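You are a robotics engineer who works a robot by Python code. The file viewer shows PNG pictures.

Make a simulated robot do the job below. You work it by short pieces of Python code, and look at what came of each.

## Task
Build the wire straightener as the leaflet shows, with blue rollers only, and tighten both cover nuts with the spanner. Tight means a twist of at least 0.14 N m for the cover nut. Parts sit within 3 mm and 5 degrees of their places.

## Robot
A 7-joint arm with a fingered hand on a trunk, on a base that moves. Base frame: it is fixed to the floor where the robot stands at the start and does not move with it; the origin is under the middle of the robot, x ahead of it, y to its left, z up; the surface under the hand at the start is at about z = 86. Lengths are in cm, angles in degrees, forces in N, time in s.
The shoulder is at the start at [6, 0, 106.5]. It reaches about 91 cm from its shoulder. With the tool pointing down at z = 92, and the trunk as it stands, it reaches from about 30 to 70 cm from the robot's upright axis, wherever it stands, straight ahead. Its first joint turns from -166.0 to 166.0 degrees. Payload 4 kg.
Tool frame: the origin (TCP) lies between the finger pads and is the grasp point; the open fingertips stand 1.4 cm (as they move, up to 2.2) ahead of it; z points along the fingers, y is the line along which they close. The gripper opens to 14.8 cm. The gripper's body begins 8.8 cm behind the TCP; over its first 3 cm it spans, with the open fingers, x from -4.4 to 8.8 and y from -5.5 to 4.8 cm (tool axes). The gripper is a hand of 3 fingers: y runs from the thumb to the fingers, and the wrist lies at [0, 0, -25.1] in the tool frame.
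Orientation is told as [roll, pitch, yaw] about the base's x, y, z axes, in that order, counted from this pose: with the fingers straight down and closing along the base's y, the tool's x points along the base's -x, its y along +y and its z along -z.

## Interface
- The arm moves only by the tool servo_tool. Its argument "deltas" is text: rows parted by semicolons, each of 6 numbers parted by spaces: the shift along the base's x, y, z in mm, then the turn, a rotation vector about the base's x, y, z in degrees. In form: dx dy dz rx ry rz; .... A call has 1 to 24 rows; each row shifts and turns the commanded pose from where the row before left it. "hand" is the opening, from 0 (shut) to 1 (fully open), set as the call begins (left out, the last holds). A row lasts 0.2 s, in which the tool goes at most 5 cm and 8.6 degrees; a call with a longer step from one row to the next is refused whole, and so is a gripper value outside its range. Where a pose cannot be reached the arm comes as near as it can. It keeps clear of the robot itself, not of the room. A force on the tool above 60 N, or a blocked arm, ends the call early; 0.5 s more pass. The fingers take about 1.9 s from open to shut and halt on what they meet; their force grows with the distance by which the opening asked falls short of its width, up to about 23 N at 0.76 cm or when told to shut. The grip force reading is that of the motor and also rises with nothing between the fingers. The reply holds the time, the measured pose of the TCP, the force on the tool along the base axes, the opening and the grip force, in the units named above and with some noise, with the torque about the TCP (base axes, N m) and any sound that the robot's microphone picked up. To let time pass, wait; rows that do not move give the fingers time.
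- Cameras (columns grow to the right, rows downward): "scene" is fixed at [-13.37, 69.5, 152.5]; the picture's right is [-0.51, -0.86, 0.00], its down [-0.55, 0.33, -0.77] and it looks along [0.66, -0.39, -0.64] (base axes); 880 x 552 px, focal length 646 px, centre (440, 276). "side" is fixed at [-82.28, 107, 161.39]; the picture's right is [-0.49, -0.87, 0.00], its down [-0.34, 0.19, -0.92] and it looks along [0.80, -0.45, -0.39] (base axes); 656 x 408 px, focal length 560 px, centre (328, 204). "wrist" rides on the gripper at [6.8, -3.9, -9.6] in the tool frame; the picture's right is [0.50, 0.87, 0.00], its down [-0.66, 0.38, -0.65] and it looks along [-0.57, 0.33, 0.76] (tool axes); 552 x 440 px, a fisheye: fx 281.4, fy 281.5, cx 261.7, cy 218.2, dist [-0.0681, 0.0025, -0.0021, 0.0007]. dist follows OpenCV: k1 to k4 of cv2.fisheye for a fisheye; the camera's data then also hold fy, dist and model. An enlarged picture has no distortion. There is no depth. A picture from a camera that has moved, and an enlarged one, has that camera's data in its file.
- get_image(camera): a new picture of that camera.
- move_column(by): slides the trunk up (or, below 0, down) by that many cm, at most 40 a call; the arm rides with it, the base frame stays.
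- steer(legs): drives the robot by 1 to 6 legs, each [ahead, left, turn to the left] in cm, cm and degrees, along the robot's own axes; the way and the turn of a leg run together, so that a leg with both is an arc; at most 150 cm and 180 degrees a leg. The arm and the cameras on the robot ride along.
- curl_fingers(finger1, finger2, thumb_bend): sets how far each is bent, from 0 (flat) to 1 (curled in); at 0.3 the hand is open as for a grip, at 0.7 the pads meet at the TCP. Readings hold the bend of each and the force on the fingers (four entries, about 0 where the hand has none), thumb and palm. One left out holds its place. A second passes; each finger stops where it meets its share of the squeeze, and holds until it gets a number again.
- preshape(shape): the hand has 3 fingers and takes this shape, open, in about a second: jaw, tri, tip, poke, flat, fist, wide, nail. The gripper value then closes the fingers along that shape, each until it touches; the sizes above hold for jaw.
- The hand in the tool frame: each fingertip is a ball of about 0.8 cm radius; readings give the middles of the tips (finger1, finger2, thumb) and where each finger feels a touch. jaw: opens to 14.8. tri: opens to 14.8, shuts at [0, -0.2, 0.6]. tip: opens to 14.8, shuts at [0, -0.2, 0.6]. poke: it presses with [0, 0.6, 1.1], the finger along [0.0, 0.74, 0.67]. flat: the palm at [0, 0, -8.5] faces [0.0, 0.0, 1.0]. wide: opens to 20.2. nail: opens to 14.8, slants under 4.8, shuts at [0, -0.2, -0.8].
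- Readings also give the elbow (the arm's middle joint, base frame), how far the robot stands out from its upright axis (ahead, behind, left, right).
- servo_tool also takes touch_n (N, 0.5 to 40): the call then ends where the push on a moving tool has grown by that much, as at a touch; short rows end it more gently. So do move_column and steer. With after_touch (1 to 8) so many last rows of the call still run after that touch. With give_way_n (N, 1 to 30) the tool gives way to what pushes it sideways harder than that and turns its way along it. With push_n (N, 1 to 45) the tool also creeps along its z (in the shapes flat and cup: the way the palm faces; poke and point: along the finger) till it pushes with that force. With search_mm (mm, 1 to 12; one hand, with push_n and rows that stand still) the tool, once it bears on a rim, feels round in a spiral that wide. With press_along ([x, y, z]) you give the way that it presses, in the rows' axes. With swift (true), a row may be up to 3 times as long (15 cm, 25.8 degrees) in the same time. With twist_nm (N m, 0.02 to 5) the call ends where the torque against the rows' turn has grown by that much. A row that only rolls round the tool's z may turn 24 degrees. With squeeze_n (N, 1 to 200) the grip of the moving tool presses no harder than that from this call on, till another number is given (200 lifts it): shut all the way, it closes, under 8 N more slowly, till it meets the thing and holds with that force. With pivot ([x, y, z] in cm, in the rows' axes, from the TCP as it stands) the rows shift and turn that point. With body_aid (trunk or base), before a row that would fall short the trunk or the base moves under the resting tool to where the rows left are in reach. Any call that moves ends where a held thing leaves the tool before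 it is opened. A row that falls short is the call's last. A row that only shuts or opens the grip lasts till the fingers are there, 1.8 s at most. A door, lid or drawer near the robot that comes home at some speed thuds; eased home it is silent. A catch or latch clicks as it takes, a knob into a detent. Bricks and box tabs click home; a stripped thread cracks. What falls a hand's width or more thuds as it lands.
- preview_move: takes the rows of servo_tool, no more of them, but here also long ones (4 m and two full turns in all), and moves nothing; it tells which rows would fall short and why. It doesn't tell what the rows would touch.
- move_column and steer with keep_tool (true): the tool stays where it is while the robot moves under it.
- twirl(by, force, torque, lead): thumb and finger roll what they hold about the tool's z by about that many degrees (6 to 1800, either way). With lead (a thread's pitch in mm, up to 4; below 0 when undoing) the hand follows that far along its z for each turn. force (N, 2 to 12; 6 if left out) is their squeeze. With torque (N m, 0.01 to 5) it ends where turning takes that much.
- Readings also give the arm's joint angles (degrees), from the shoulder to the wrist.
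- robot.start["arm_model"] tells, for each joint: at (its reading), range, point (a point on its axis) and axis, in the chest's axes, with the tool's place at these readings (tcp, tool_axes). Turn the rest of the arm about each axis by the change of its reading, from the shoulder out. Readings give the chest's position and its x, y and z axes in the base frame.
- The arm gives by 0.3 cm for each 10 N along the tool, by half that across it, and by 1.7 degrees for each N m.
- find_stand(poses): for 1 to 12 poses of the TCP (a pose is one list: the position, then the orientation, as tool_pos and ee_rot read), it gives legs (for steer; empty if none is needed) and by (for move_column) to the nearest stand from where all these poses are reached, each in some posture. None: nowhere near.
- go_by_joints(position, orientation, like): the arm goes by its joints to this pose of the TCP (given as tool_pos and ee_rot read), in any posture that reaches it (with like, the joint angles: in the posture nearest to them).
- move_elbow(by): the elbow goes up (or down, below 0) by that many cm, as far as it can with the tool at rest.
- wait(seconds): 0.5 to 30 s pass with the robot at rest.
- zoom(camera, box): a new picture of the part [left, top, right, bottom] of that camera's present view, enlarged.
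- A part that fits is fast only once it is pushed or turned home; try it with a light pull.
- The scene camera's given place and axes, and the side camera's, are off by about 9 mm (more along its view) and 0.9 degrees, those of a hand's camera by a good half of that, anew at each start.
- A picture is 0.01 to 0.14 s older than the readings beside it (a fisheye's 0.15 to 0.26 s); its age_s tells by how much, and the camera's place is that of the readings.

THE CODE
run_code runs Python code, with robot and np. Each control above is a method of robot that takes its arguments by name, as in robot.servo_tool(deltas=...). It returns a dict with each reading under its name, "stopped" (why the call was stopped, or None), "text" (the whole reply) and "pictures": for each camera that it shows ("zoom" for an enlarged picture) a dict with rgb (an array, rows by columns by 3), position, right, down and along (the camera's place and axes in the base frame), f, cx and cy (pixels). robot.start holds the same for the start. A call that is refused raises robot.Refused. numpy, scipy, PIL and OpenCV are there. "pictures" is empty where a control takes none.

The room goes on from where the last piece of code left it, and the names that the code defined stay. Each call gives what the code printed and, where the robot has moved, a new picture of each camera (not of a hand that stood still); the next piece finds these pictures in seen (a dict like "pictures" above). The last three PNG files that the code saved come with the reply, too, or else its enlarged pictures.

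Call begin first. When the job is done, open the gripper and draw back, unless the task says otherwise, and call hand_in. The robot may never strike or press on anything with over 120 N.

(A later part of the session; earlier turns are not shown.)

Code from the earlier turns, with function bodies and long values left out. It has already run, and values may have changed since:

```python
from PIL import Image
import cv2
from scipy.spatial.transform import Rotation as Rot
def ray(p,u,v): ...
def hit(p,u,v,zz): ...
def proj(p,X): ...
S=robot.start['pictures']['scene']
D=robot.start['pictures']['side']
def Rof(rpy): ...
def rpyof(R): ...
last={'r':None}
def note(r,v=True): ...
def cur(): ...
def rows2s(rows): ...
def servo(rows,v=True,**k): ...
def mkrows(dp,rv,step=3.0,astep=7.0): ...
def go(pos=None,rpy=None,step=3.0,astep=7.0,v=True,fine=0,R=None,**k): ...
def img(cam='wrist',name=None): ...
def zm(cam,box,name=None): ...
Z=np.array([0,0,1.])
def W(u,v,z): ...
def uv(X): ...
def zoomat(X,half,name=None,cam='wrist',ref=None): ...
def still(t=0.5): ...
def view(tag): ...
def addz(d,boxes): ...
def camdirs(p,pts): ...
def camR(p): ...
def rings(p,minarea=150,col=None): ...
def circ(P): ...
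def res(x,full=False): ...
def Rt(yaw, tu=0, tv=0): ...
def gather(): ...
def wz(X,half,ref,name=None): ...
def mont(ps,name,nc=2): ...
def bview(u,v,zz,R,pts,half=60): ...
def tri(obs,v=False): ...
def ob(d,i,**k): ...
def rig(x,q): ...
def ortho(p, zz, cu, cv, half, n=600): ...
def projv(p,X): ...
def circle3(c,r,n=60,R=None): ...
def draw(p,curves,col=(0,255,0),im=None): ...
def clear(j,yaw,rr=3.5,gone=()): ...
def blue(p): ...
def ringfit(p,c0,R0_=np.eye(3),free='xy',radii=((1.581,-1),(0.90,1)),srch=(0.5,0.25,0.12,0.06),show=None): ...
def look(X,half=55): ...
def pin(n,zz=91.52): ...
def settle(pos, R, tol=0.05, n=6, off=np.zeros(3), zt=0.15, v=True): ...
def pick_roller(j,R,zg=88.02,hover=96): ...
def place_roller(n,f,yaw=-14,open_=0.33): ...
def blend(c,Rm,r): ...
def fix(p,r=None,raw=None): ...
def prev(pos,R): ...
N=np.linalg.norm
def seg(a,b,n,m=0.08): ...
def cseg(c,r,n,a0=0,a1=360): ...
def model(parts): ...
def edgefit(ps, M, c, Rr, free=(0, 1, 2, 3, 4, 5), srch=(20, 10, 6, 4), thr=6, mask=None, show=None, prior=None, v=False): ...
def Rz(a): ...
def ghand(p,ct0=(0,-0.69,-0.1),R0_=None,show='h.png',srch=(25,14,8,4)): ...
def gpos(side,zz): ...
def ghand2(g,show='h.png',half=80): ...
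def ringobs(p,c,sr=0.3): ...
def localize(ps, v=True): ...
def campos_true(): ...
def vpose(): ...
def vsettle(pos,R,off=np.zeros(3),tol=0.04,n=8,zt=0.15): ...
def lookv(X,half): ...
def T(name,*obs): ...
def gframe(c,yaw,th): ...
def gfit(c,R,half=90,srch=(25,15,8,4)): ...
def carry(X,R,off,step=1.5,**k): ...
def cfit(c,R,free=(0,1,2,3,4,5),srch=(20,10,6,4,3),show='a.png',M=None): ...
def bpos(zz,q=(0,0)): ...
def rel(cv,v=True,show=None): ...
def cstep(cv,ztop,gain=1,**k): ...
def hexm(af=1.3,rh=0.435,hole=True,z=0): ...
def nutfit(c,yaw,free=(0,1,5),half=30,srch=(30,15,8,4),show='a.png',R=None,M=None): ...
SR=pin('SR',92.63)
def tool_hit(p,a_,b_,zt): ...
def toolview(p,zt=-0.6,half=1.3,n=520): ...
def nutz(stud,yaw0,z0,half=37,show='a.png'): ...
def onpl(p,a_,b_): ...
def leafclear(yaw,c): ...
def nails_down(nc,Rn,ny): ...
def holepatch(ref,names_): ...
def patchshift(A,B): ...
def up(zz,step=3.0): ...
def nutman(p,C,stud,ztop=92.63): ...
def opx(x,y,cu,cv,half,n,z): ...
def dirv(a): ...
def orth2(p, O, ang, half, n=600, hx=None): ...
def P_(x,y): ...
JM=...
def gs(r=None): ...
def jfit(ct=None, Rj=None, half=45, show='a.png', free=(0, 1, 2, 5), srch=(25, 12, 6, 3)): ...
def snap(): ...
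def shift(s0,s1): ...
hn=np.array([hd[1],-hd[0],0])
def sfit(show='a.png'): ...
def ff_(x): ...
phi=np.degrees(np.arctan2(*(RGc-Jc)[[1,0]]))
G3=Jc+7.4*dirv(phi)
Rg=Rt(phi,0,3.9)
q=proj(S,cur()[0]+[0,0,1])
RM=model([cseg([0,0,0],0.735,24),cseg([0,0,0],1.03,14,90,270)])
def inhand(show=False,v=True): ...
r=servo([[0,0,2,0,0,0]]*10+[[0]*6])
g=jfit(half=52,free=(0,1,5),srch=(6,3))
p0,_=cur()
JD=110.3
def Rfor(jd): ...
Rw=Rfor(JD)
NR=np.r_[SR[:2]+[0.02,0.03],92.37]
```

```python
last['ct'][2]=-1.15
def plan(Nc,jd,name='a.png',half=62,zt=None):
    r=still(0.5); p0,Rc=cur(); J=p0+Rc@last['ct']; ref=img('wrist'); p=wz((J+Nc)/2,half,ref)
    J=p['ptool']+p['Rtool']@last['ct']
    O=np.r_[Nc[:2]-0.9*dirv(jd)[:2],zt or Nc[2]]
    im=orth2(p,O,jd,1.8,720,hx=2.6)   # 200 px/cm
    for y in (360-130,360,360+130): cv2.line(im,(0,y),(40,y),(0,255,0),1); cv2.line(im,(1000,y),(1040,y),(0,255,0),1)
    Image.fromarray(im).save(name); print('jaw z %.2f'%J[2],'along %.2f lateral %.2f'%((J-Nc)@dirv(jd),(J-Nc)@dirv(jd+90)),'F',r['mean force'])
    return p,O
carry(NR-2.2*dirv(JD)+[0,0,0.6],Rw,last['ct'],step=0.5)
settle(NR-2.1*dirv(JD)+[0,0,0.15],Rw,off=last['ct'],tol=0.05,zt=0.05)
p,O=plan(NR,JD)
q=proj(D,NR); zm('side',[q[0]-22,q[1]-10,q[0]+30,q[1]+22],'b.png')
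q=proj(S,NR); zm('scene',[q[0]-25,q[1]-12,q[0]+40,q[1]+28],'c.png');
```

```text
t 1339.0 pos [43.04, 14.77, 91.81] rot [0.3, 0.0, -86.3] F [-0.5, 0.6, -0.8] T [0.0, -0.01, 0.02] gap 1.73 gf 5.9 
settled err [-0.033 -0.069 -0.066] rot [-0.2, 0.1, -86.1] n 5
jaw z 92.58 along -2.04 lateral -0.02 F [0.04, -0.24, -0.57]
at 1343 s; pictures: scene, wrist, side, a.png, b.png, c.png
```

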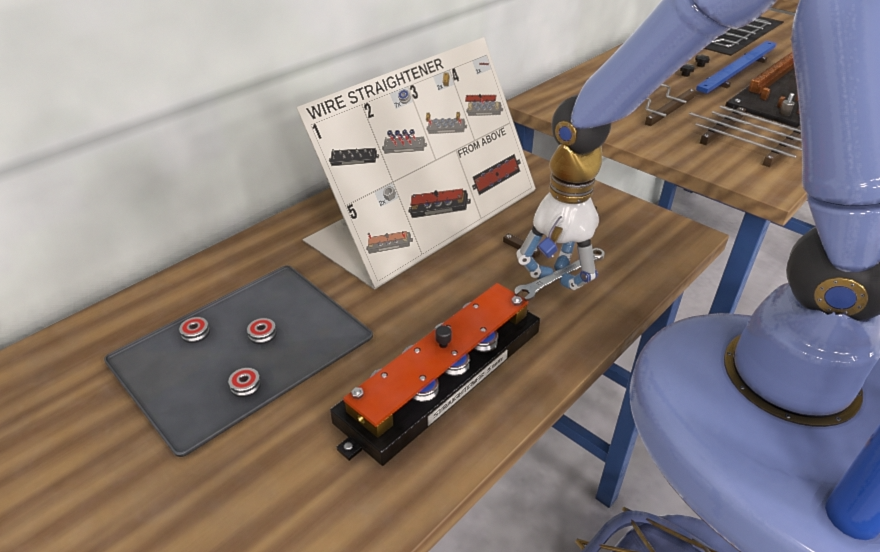

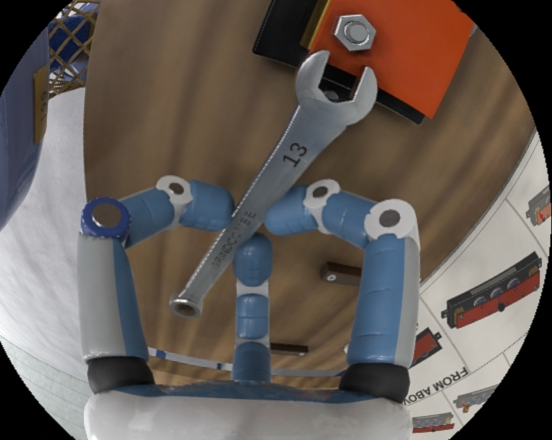

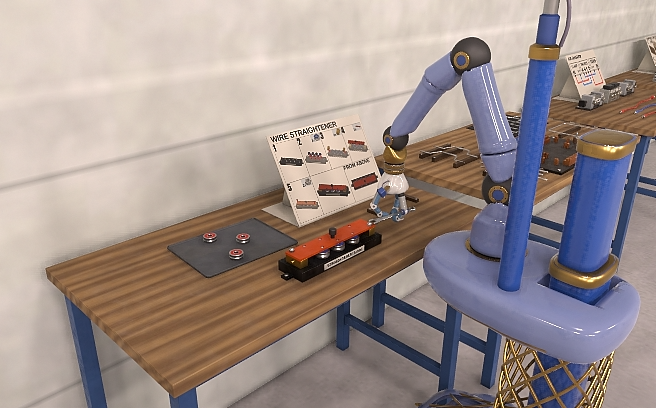

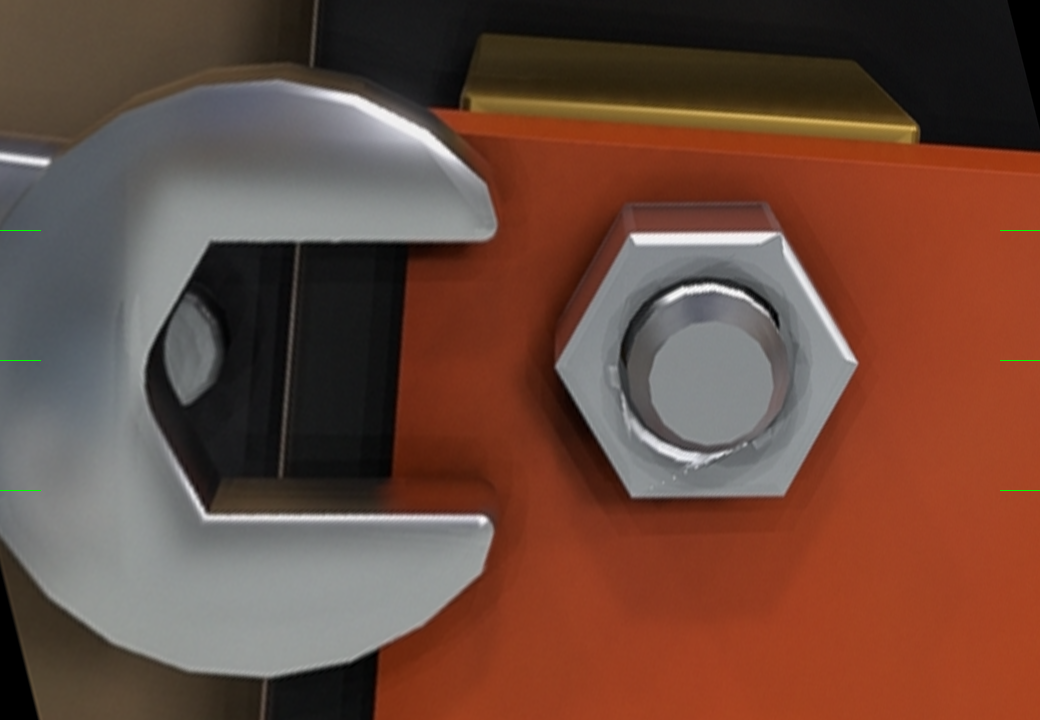

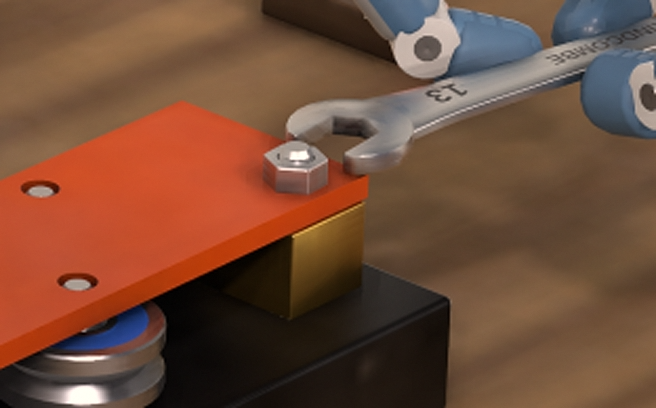

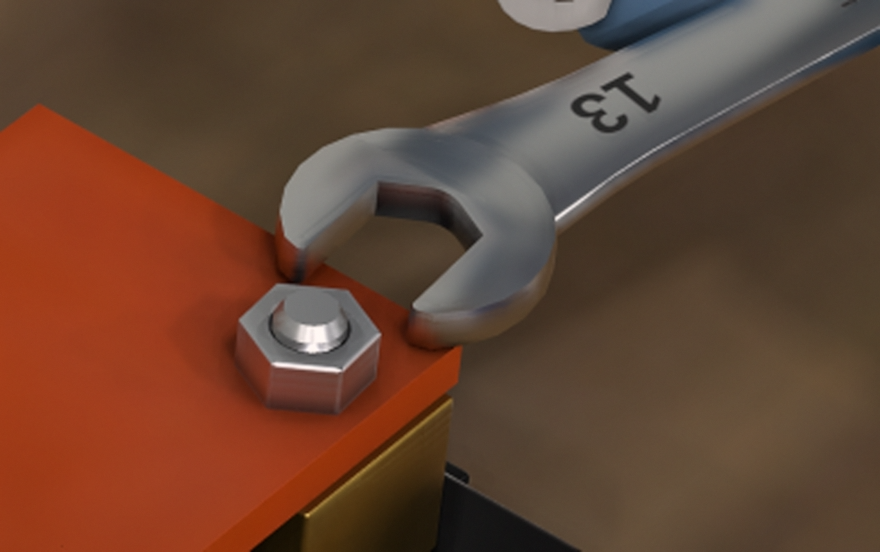

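```python
q=proj(S,NR); pS=zm('scene',[q[0]-25,q[1]-12,q[0]+40,q[1]+28])
def planpt(O,jd,x,y): return O+(x-520)/200*dirv(jd)-(y-360)/200*dirv(jd+90)
def rel_h(a_plan,a_scene):
    X=planpt(O,JD,*a_plan); return X
nc=planpt(O,JD,632,233)           # nut top corner (thumb side, near the jaw)
dq=np.array([381,333])-proj(pS,nc); print('scene offset',dq)
for pl_,sc in (((211,241),(483,236)),((205,517),(379,181))):
    X=planpt(O,JD,*pl_); Xt,e=tri([(p,tuple(proj(p,X))),(pS,tuple(np.array(sc)-dq))]); print(Xt,e)
def ft(n=8):
    Fs=[];Ts=[]
    for i in range(n):
        r=still(0.5); Fs.append(r['mean force']); Ts.append(r['ft_torque'])
    return np.mean(Fs,0),np.mean(Ts,0),np.std(Fs,0),np.std(Ts,0)
F0,T0,sF,sT=ft(16); print(F0,T0,sF,sT)
```

```text
scene offset [-26.164 157.346]
[41.233 21.58  92.278] [0.009, 0.009]
[42.517 22.028 92.323] [0.006, 0.006]
[ 0.144  0.053 -0.811] [0.    0.006 0.009] [0.205 0.247 0.197] [0.017 0.019 0.019]
at 1351 s; pictures: scene, wrist, side, 1850_zoom.png
```

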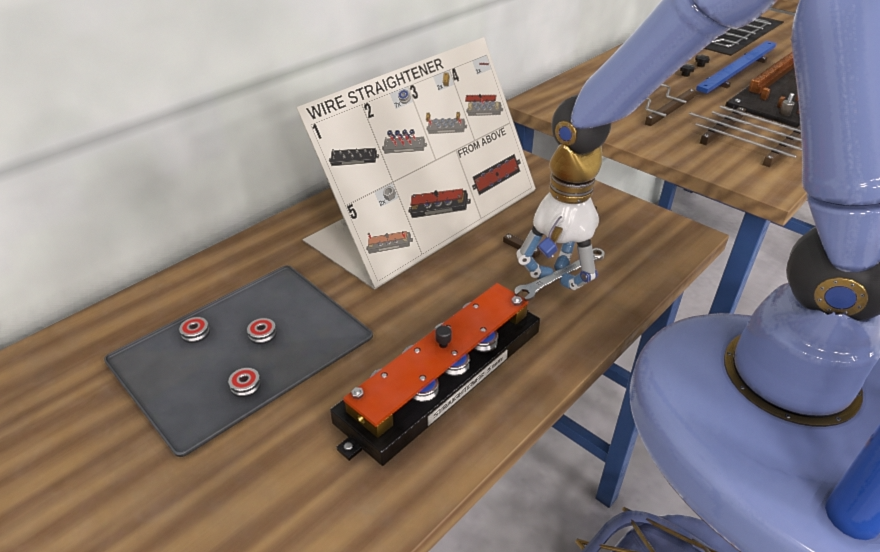

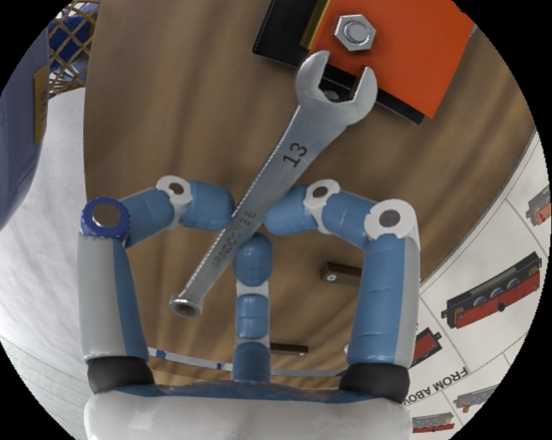

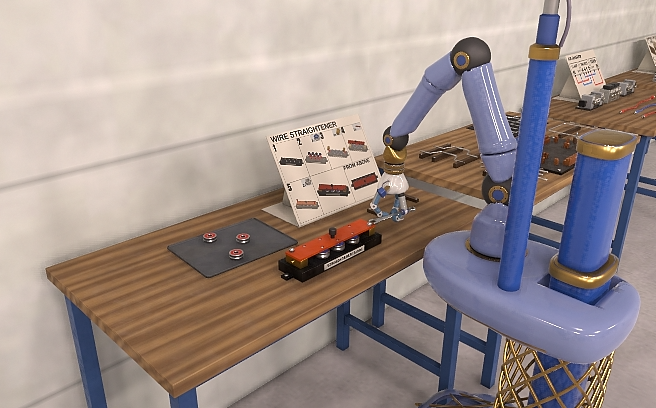

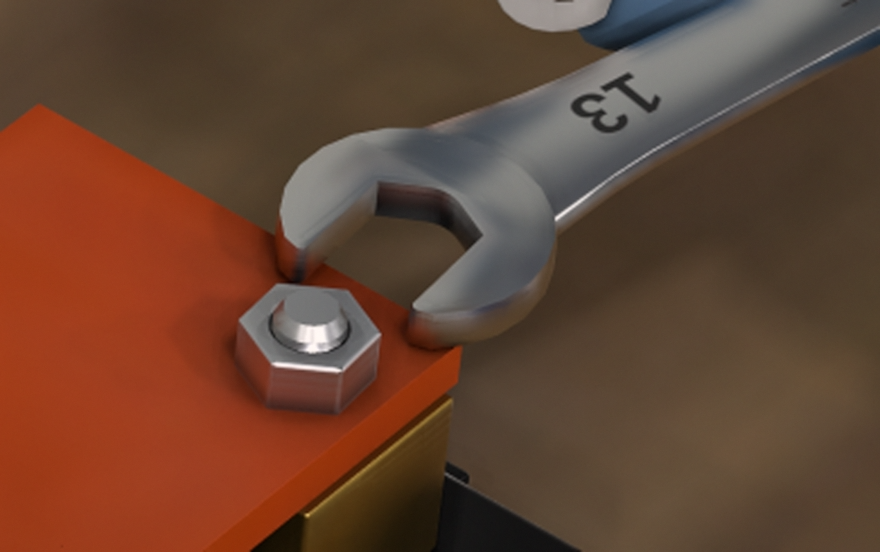

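```python
for pl_,sc in (((490,238),(415,305)),((488,517),(302,248))):
    X=planpt(O,JD,*pl_); Xt,e=tri([(p,tuple(proj(p,X))),(pS,tuple(np.array(sc)-dq))]); print(Xt,e)
# refit the jaw in hand with the corrected height and pitch
Rc=p['Rtool']; Rj=Rc@last['Rj']; 
ax=np.cross(Z,dirv(-84.7+180))  # left of jaw direction; positive turn dips the jaw
Rj=Rot.from_rotvec(2.0*ax,degrees=True).as_matrix()@Rj
c=p['ptool']+Rc@last['ct']; c=p['position']+(c-p['position'])*(92.3-p['position'][2])/(c[2]-p['position'][2])
g=edgefit(p,JM,c,Rj,free=(0,1,5),srch=(10,5,3),thr=10,show='a.png')
last['ct']=Rc.T@(g['c']-p['ptool']); last['Rj']=Rc.T@g['R']; print(last['ct'],g['yaw'],g['inl'],g['R'][:,2])
def Rfor(jd): return Rz(jd)@last['Rj'].T
Rw=Rfor(JD)
NRv=planpt(O,JD,707,365); print('nut seen at',NRv,NR)
p0,_=cur(); go(p0,R=Rw,astep=0.8)
settle(NRv-1.9*dirv(JD)+[0,0,0.06],Rw,off=last['ct'],tol=0.03,zt=0.04)
p,O=plan(NRv,JD,'b.png')
q=proj(S,NR); pS=zm('scene',[q[0]-25,q[1]-12,q[0]+40,q[1]+28],'c.png')
```

```text
[40.717 22.885 92.268] [0.009, 0.009]
[42.049 23.372 92.29 ] [0.007, 0.007]
[ 7.365 -0.695 -0.87 ] 109.4046683548956 34 [-0.001  0.034  0.999]
nut seen at [40.918 24.123 92.37 ] [40.907 24.081 92.37 ]
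t 1351.8 pos [42.85, 14.95, 91.44] rot [-0.1, 1.6, -85.2] F [0.5, 0.2, -1.0] T [0.0, 0.0, -0.01] gap 1.73 gf 5.7 
settled err [0.019 0.022 0.03 ] rot [-0.2, 2.4, -85.2] n 2
jaw z 92.40 along -1.95 lateral 0.04 F [-0.1, -0.32, -0.23]
at 1353 s; pictures: scene, wrist, side, a.png, b.png, c.png
```

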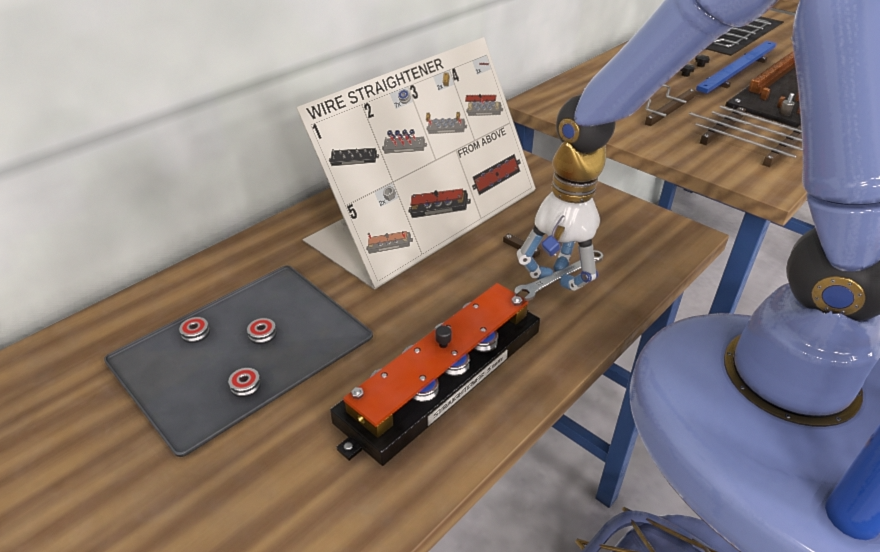

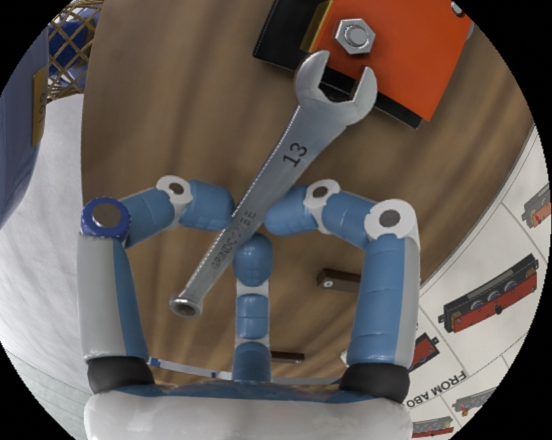

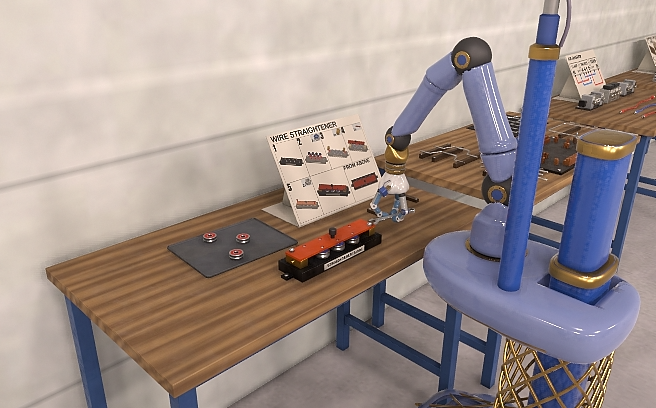

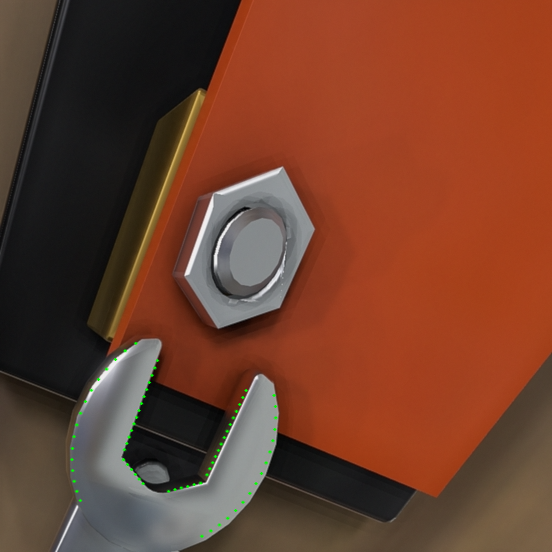

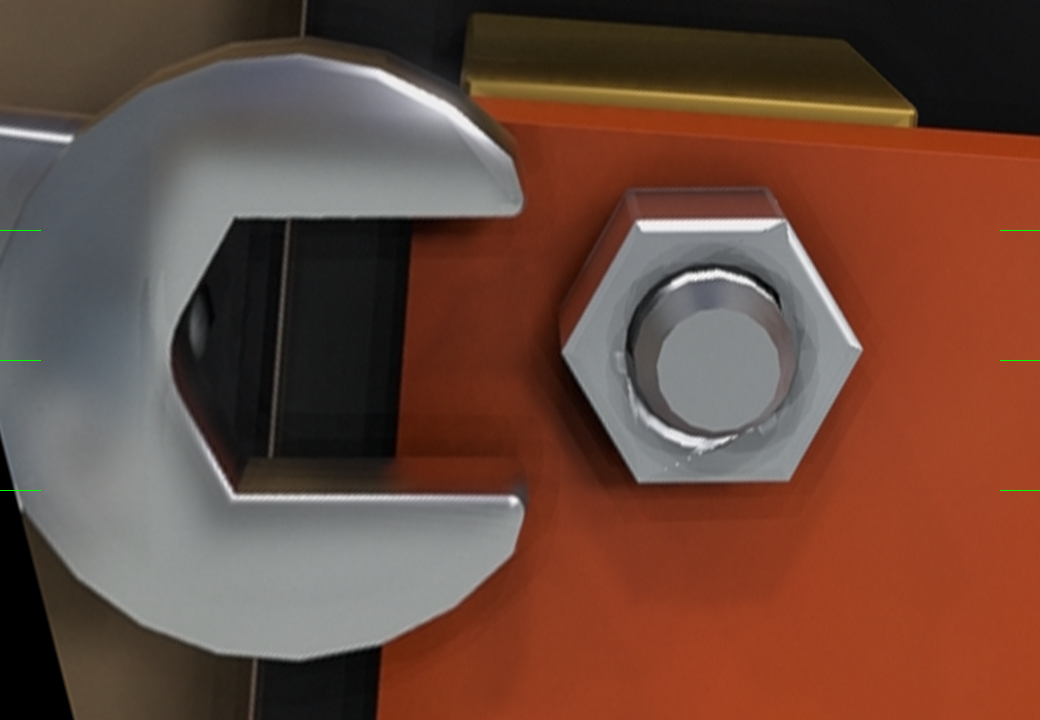

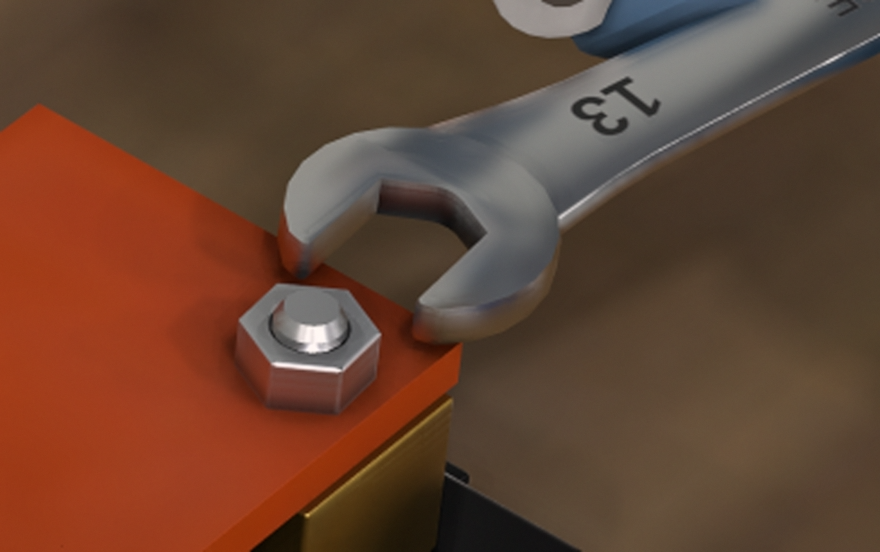

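```python
d=dirv(JD)
r=servo([[d[0]*0.7,d[1]*0.7,0.05,0,0,0]]*9+[[0]*6],touch_n=2.0); gs()
p,O=plan(NRv,JD,'b.png')
```

```text
t 1355.8 pos [42.68, 15.8, 91.39] rot [-0.2, 2.4, -85.2] F [-0.4, 0.1, -0.7] T [0.02, 0.02, 0.02] gap 1.73 gf 5.9 
  ff [3.5, 3.5, 0.0, 0.0, 7.1, 0.0] touch [[1.33, 0.21, -0.97], [-1.14, 0.25, -0.86], [0.0, -1.19, -0.91]] tips [[1.21, 0.83, -0.91], [-1.28, 0.76, -0.97], [-0.01, -1.73, -0.86]] gap 1.73
jaw z 92.59 along -1.19 lateral -0.05 F [-0.21, 0.22, -1.08]
at 1356 s; pictures: scene, wrist, side, b.png
```

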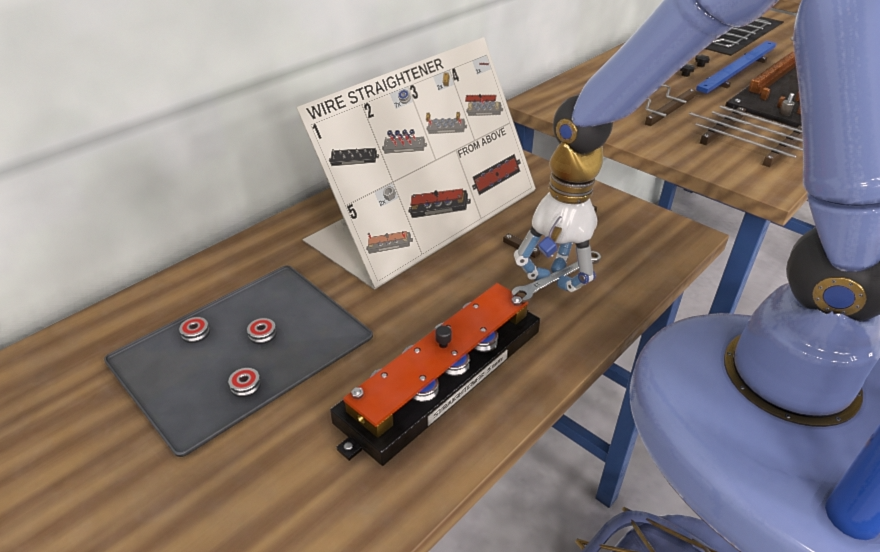

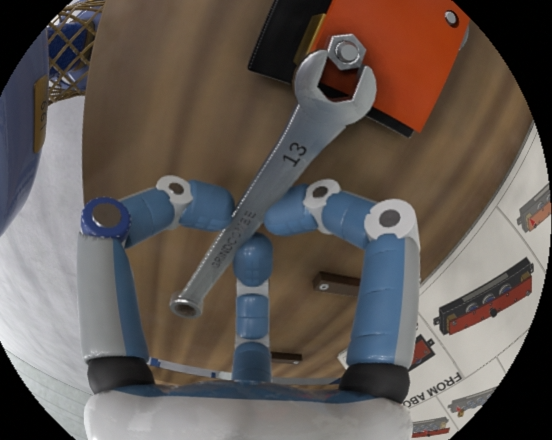

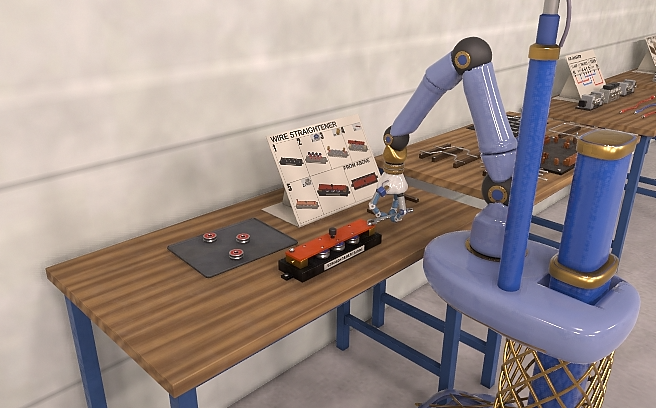

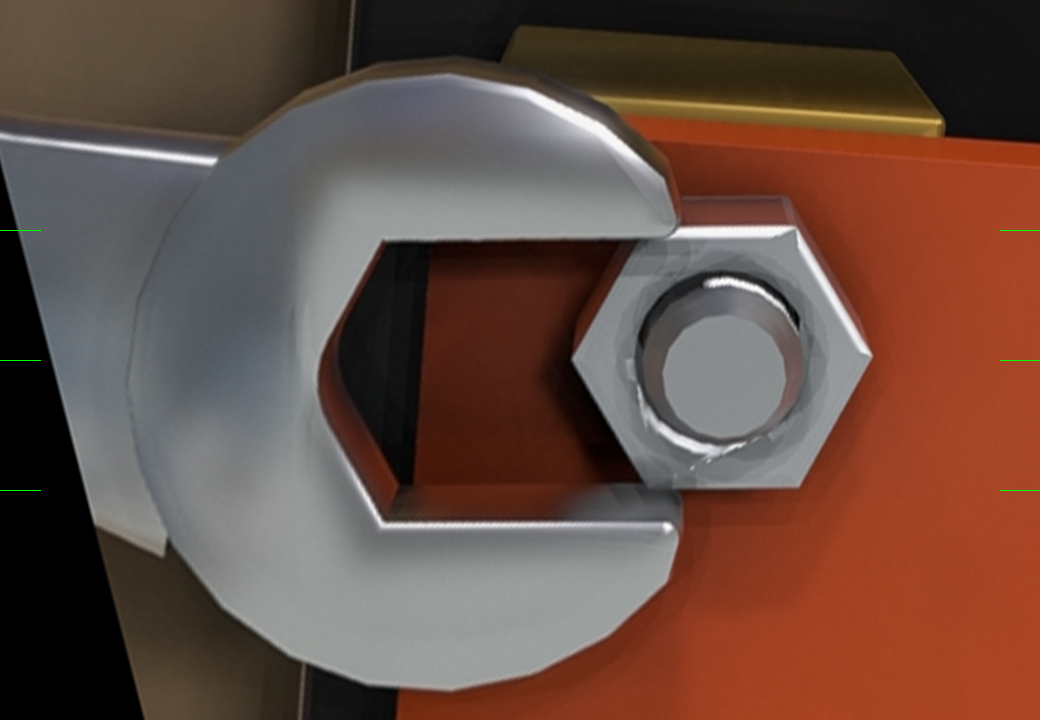

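```python
r=servo([[d[0]*0.7,d[1]*0.7,-0.15,0,0,0]]*8+[[0]*6],touch_n=2.0); gs()
p,O=plan(NRv,JD,'a.png')
r=servo([[d[0]*0.6,d[1]*0.6,0,0,0,0]]*8+[[0]*6],touch_n=1.8); gs()
p,O=plan(NRv,JD,'b.png')
q=proj(D,NR); zm('side',[q[0]-22,q[1]-10,q[0]+30,q[1]+22],'c.png');
```

```text
t 1358.3 pos [42.45, 16.26, 91.23] rot [-0.2, 2.4, -85.2] F [0.4, -0.1, -1.2] T [0.01, -0.01, 0.02] gap 1.73 gf 5.5 
  ff [2.1, 2.4, 0.0, 0.0, 4.7, 0.1] touch [[1.22, 0.21, -0.93], [-1.14, 0.24, -0.99], [0.02, -1.19, -0.94]] tips [[1.23, 0.84, -0.97], [-1.07, 0.76, -0.99], [-0.01, -1.73, -0.86]] gap 1.73
jaw z 92.43 along -0.66 lateral -0.03 F [0.4, -0.19, -0.92]
t 1361.0 pos [42.21, 16.68, 91.4] rot [-0.2, 2.4, -85.2] F [0.1, 0.3, -0.8] T [0.0, 0.0, 0.01] gap 1.77 gf 6.0 
  ff [2.4, 2.9, 0.0, 0.0, 5.6, 0.1] touch [[1.16, 0.17, -1.04], [-1.09, 0.15, -0.97], [0.01, -1.13, -0.88]] tips [[1.23, 0.84, -0.97], [-1.07, 0.76, -0.99], [-0.01, -1.73, -0.86]] gap 1.77
jaw z 92.57 along -0.22 lateral 0.07 F [0.29, 0.39, -0.51]
at 1362 s; pictures: scene, wrist, side, a.png, b.png, c.png
```

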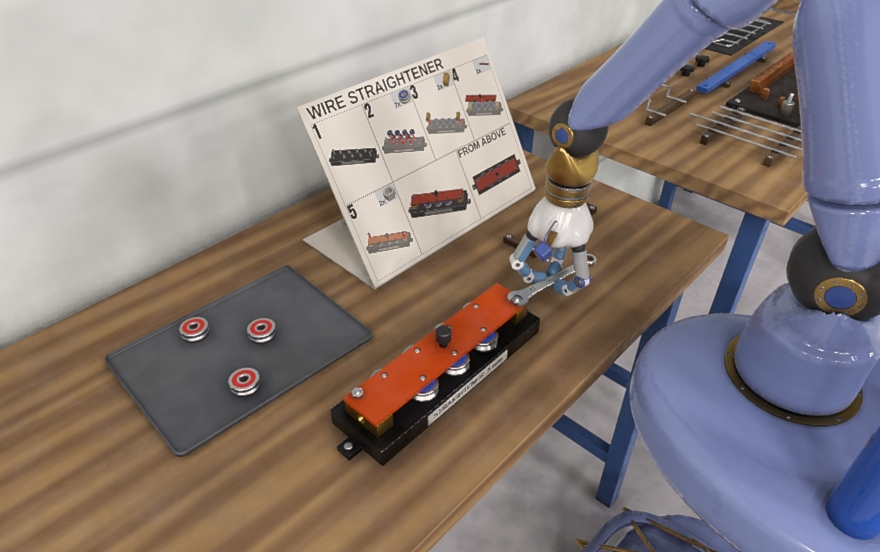

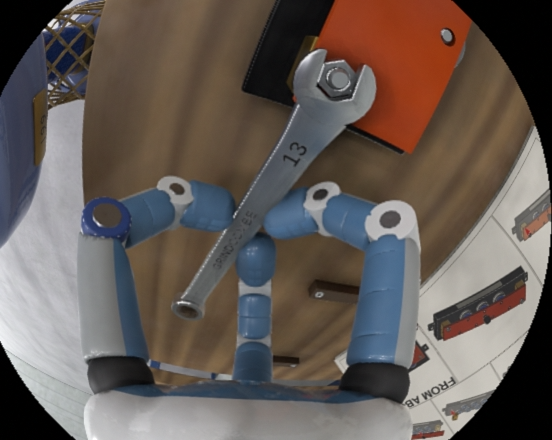

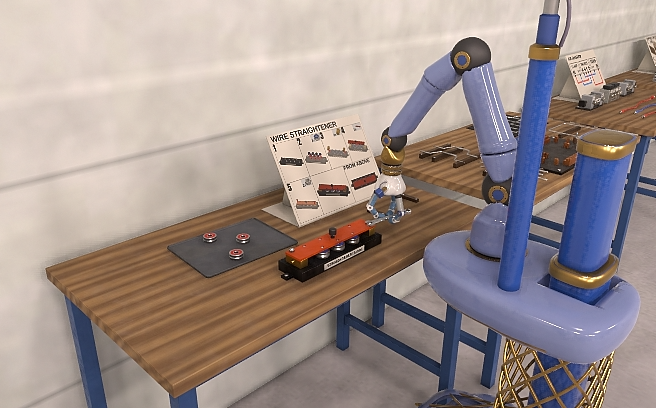

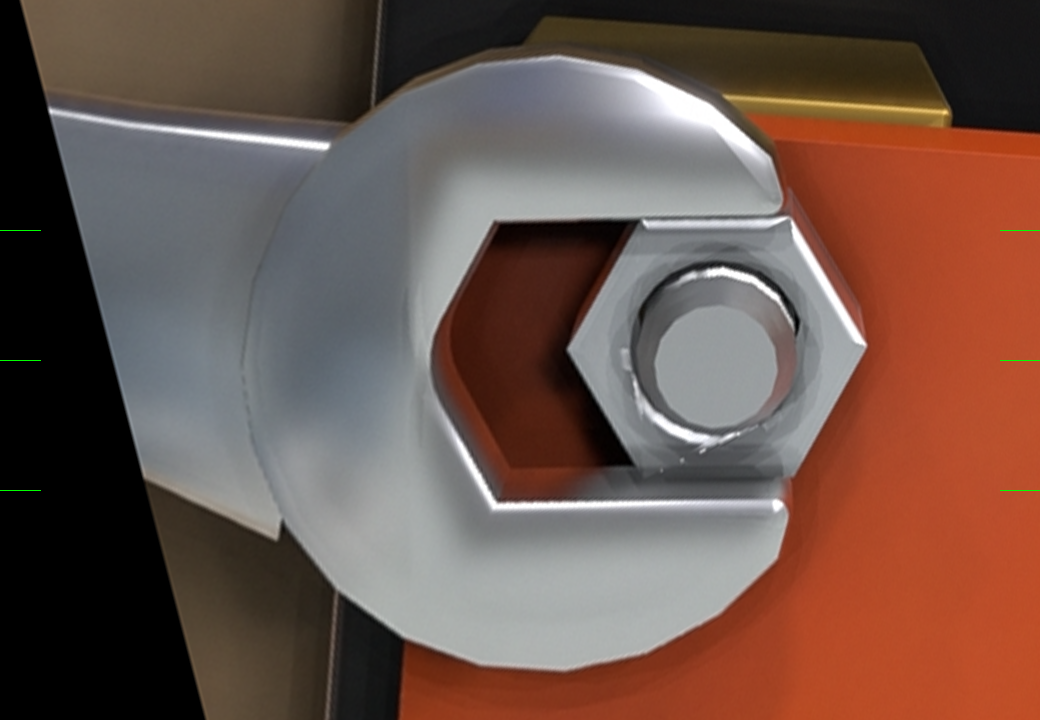

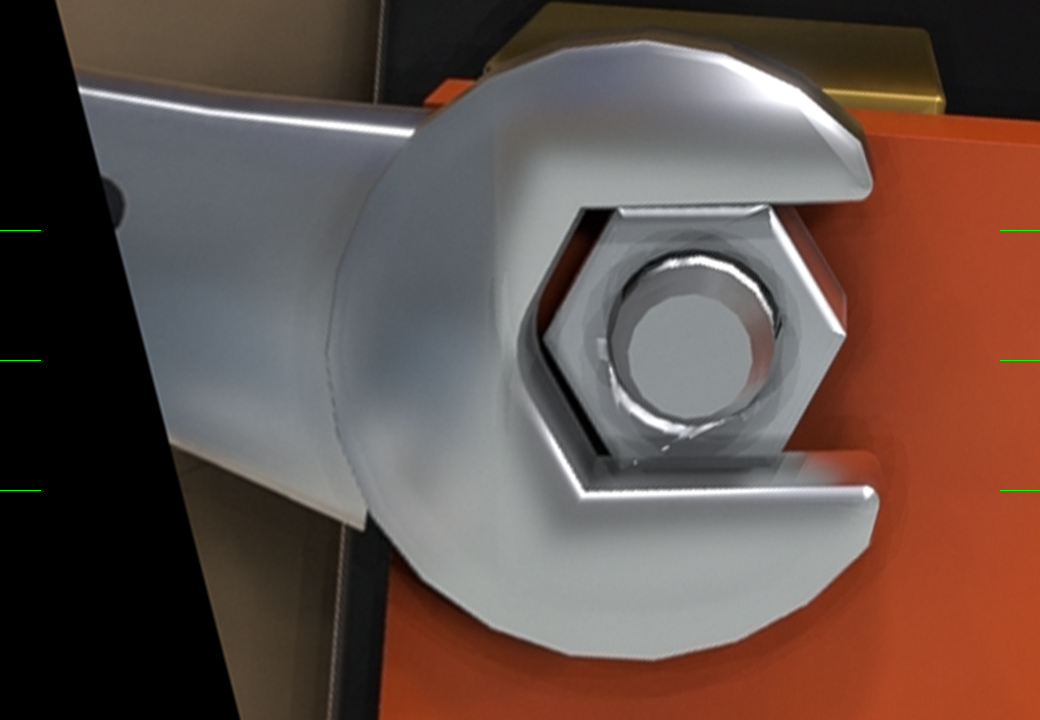

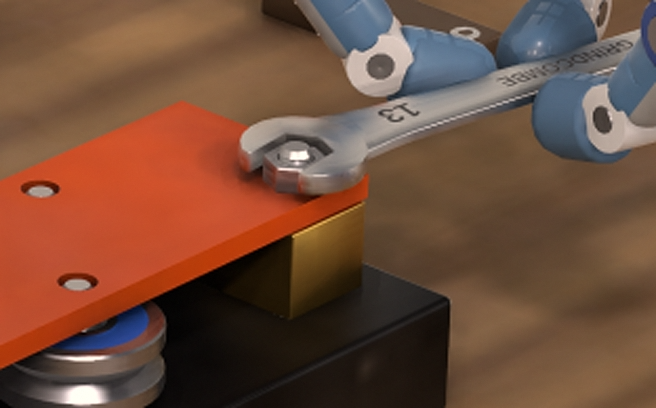

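```python
r=servo([[d[0]*0.35,d[1]*0.35,-0.45,0,0,0]]*4+[[0]*6]*2,touch_n=2.0); gs()
p,O=plan(NRv,JD,'c.png')
gj,gr=inhand(True)
F,T_,_,_=ft(4); print(F-F0,T_-T0); gs()
```

```text
t 1363.2 pos [42.34, 16.77, 91.05] rot [-0.2, 2.4, -85.1] F [-0.56, -1.04, -0.25] T [-0.01, 0.03, 0.01] gap 1.73 gf 5.3 
  ff [2.6, 2.9, 0.0, 0.0, 5.5, 0.1] touch [[1.05, 0.2, -0.85], [-1.1, 0.16, -1.06], [-0.06, -1.16, -0.87]] tips [[1.24, 0.75, -1.01], [-1.07, 0.76, -0.99], [-0.01, -1.73, -0.86]] gap 1.73
jaw z 92.28 along -0.15 lateral -0.08 F [-0.19, -0.85, -0.99]
t 1364.2 jaw [ 7.323 -0.715 -0.872] 27 px [337.9  85.7] | ring [-7.862 -0.322 -1.502] 26 px [187.5 310.4] roll -3.1
[-0.214 -0.576  0.016] [0.    0.014 0.001]
  ff [1.6, 3.1, 0.0, 0.1, 4.9, 0.0] touch [[1.17, 0.26, -0.91], [-1.2, 0.26, -0.89], [0.01, -1.17, -0.83]] tips [[1.17, 0.87, -0.84], [-1.17, 0.75, -1.04], [-0.01, -1.73, -0.86]] gap 1.71
at 1366 s; pictures: scene, wrist, side, c.png, a.png, b.png
```

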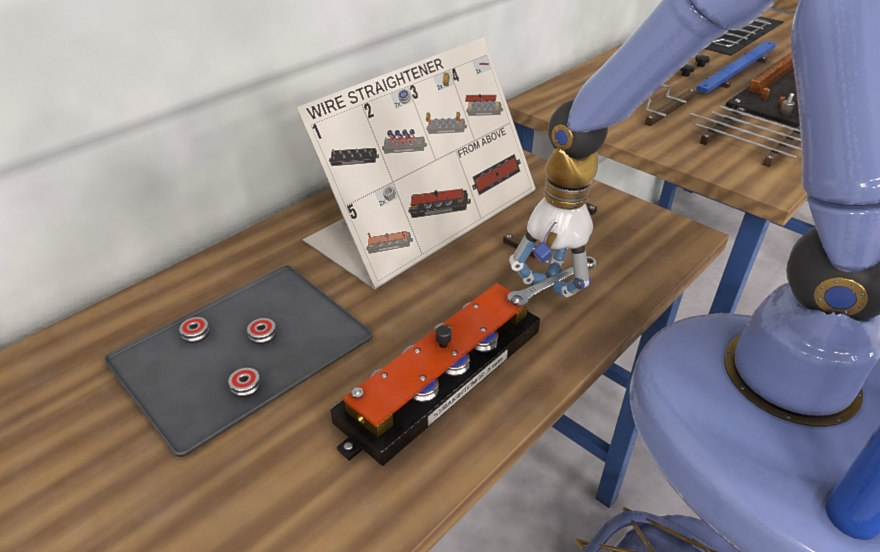

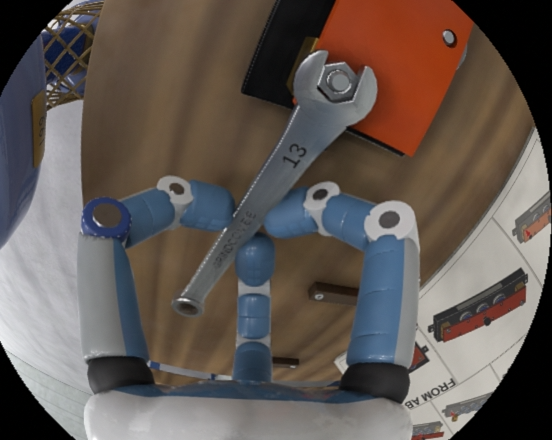

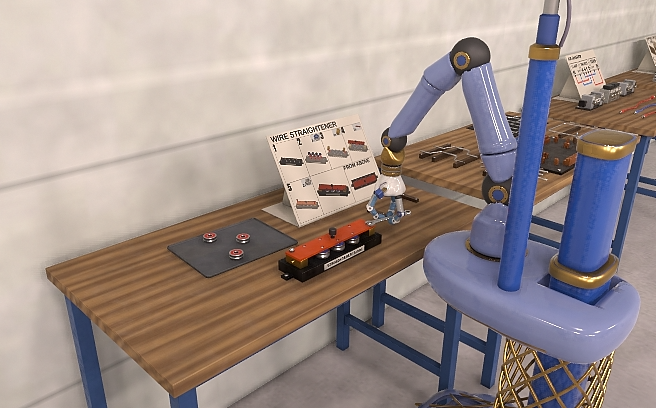

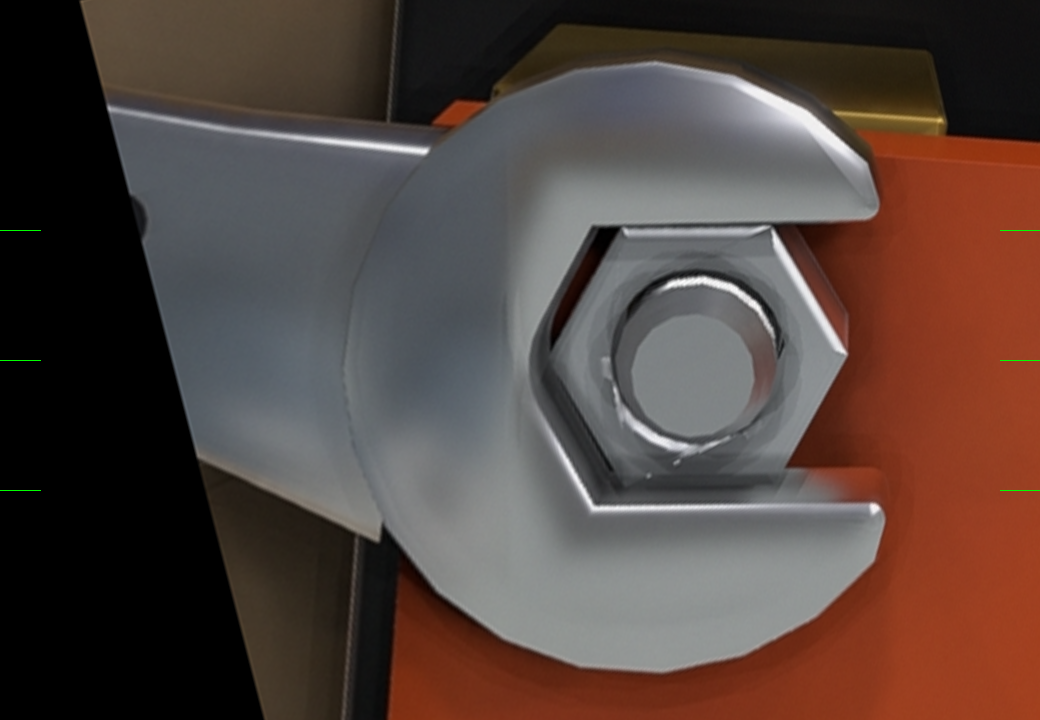

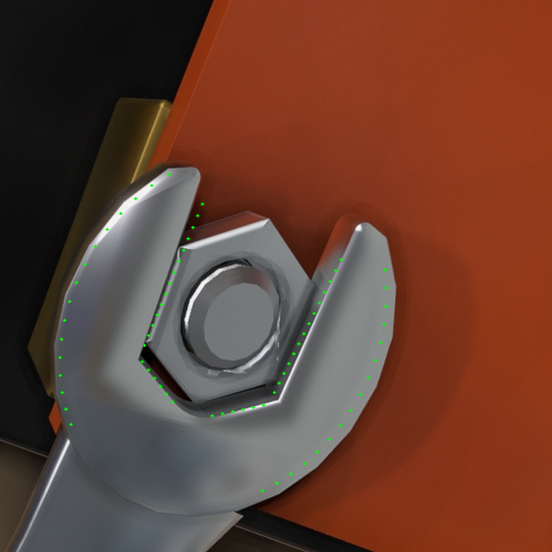

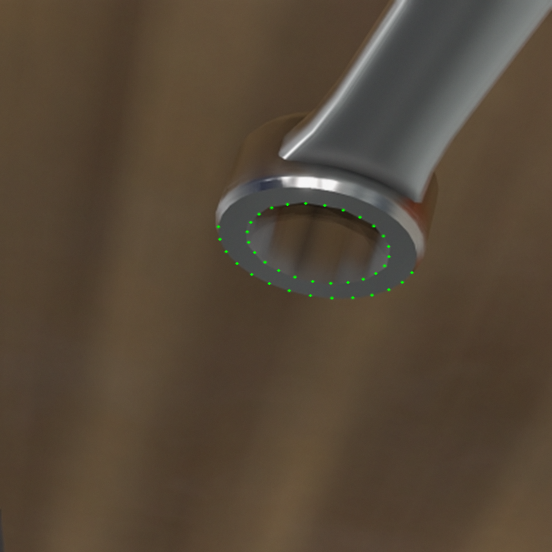

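```python
def tau(Nc,n=3):
    F,T_,_,_=ft(n); F=F-F0; T_=T_-T0; p0,_=cur(); rr=(p0-Nc)/100
    tz=T_[2]+rr[0]*F[1]-rr[1]*F[0]; e=rr[:2]/N(rr[:2])
    return tz,F,T_,F[:2]@e
def turn(Nc,deg,n=2,dr=0.0,dz=0.0,**k):
    p0,_=cur(); pv=Nc-p0; e=-pv/N(pv[:2]); e[2]=0
    return servo([[e[0]*dr*10/n,e[1]*dr*10/n,dz*10/n,0,0,-deg/n]]*n+[[0]*6],pivot=[float(pv[0]),float(pv[1]),0.0],v=False,**k)
LOG=[]
for k in range(8):
    r=turn(NRv,2.0,touch_n=4.0)
    tz,F,T_,fr=tau(NRv,2); r2=last['r']
    print(r2['ee_rot'],r2['tool_pos'],'tau %.3f'%tz,'F',F,'Tz %.3f'%T_[2],'radial %.2f'%fr,r2['finger forces'][:2],r2['finger forces'][4],r['stopped'], [l for l in r['text'].split('\n') if 'sound' in l])
    LOG.append((r2['ee_rot'][2],tz))
    if tz>0.22 or r['stopped']: break
p,O=plan(NRv,JD,'c.png')
q=proj(D,NR); zm('side',[q[0]-22,q[1]-10,q[0]+30,q[1]+22],'b.png');
```

```text
[-0.3, 2.4, -87.3] [42.07, 16.69, 91.1] tau 0.021 F [ 0.031 -0.603  0.151] Tz 0.026 radial 0.60 [1.5, 2.9] 4.2 None []
[-0.3, 2.5, -89.0] [41.73, 16.56, 91.12] tau 0.047 F [ 0.511 -0.843  0.701] Tz 0.016 radial 0.89 [2.4, 3.5] 5.1 None []
[0.0, 2.5, -91.2] [41.62, 16.66, 91.19] tau 0.030 F [ 0.491 -1.003  0.206] Tz 0.001 radial 1.04 [1.9, 3.8] 5.0 None []
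[0.0, 2.4, -93.0] [41.44, 16.71, 91.1] tau 0.089 F [ 0.841 -1.678  0.596] Tz 0.036 radial 1.73 [1.4, 4.7] 5.2 None []
[-0.3, 2.1, -95.0] [41.07, 16.67, 91.22] tau 0.065 F [ 0.416 -1.098  0.406] Tz 0.036 radial 1.11 [1.9, 3.9] 4.9 None []
[-0.3, 2.2, -97.4] [40.81, 16.57, 91.11] tau 0.063 F [ 0.416 -1.243  0.516] Tz 0.031 radial 1.24 [1.2, 3.7] 4.5 None []
[-0.1, 2.2, -99.3] [40.58, 16.57, 91.17] tau 0.096 F [ 0.776 -1.973  0.281] Tz 0.031 radial 1.94 [1.4, 3.8] 4.3 None []
[-0.3, 2.2, -101.2] [40.31, 16.67, 91.15] tau 0.099 F [ 0.836 -0.113  0.491] Tz 0.036 radial 0.04 [1.4, 3.9] 4.3 None []
jaw z 92.30 along -0.16 lateral -0.07 F [0.84, -0.6, -0.07]
at 1382 s; pictures: scene, wrist, side, c.png, b.png
```

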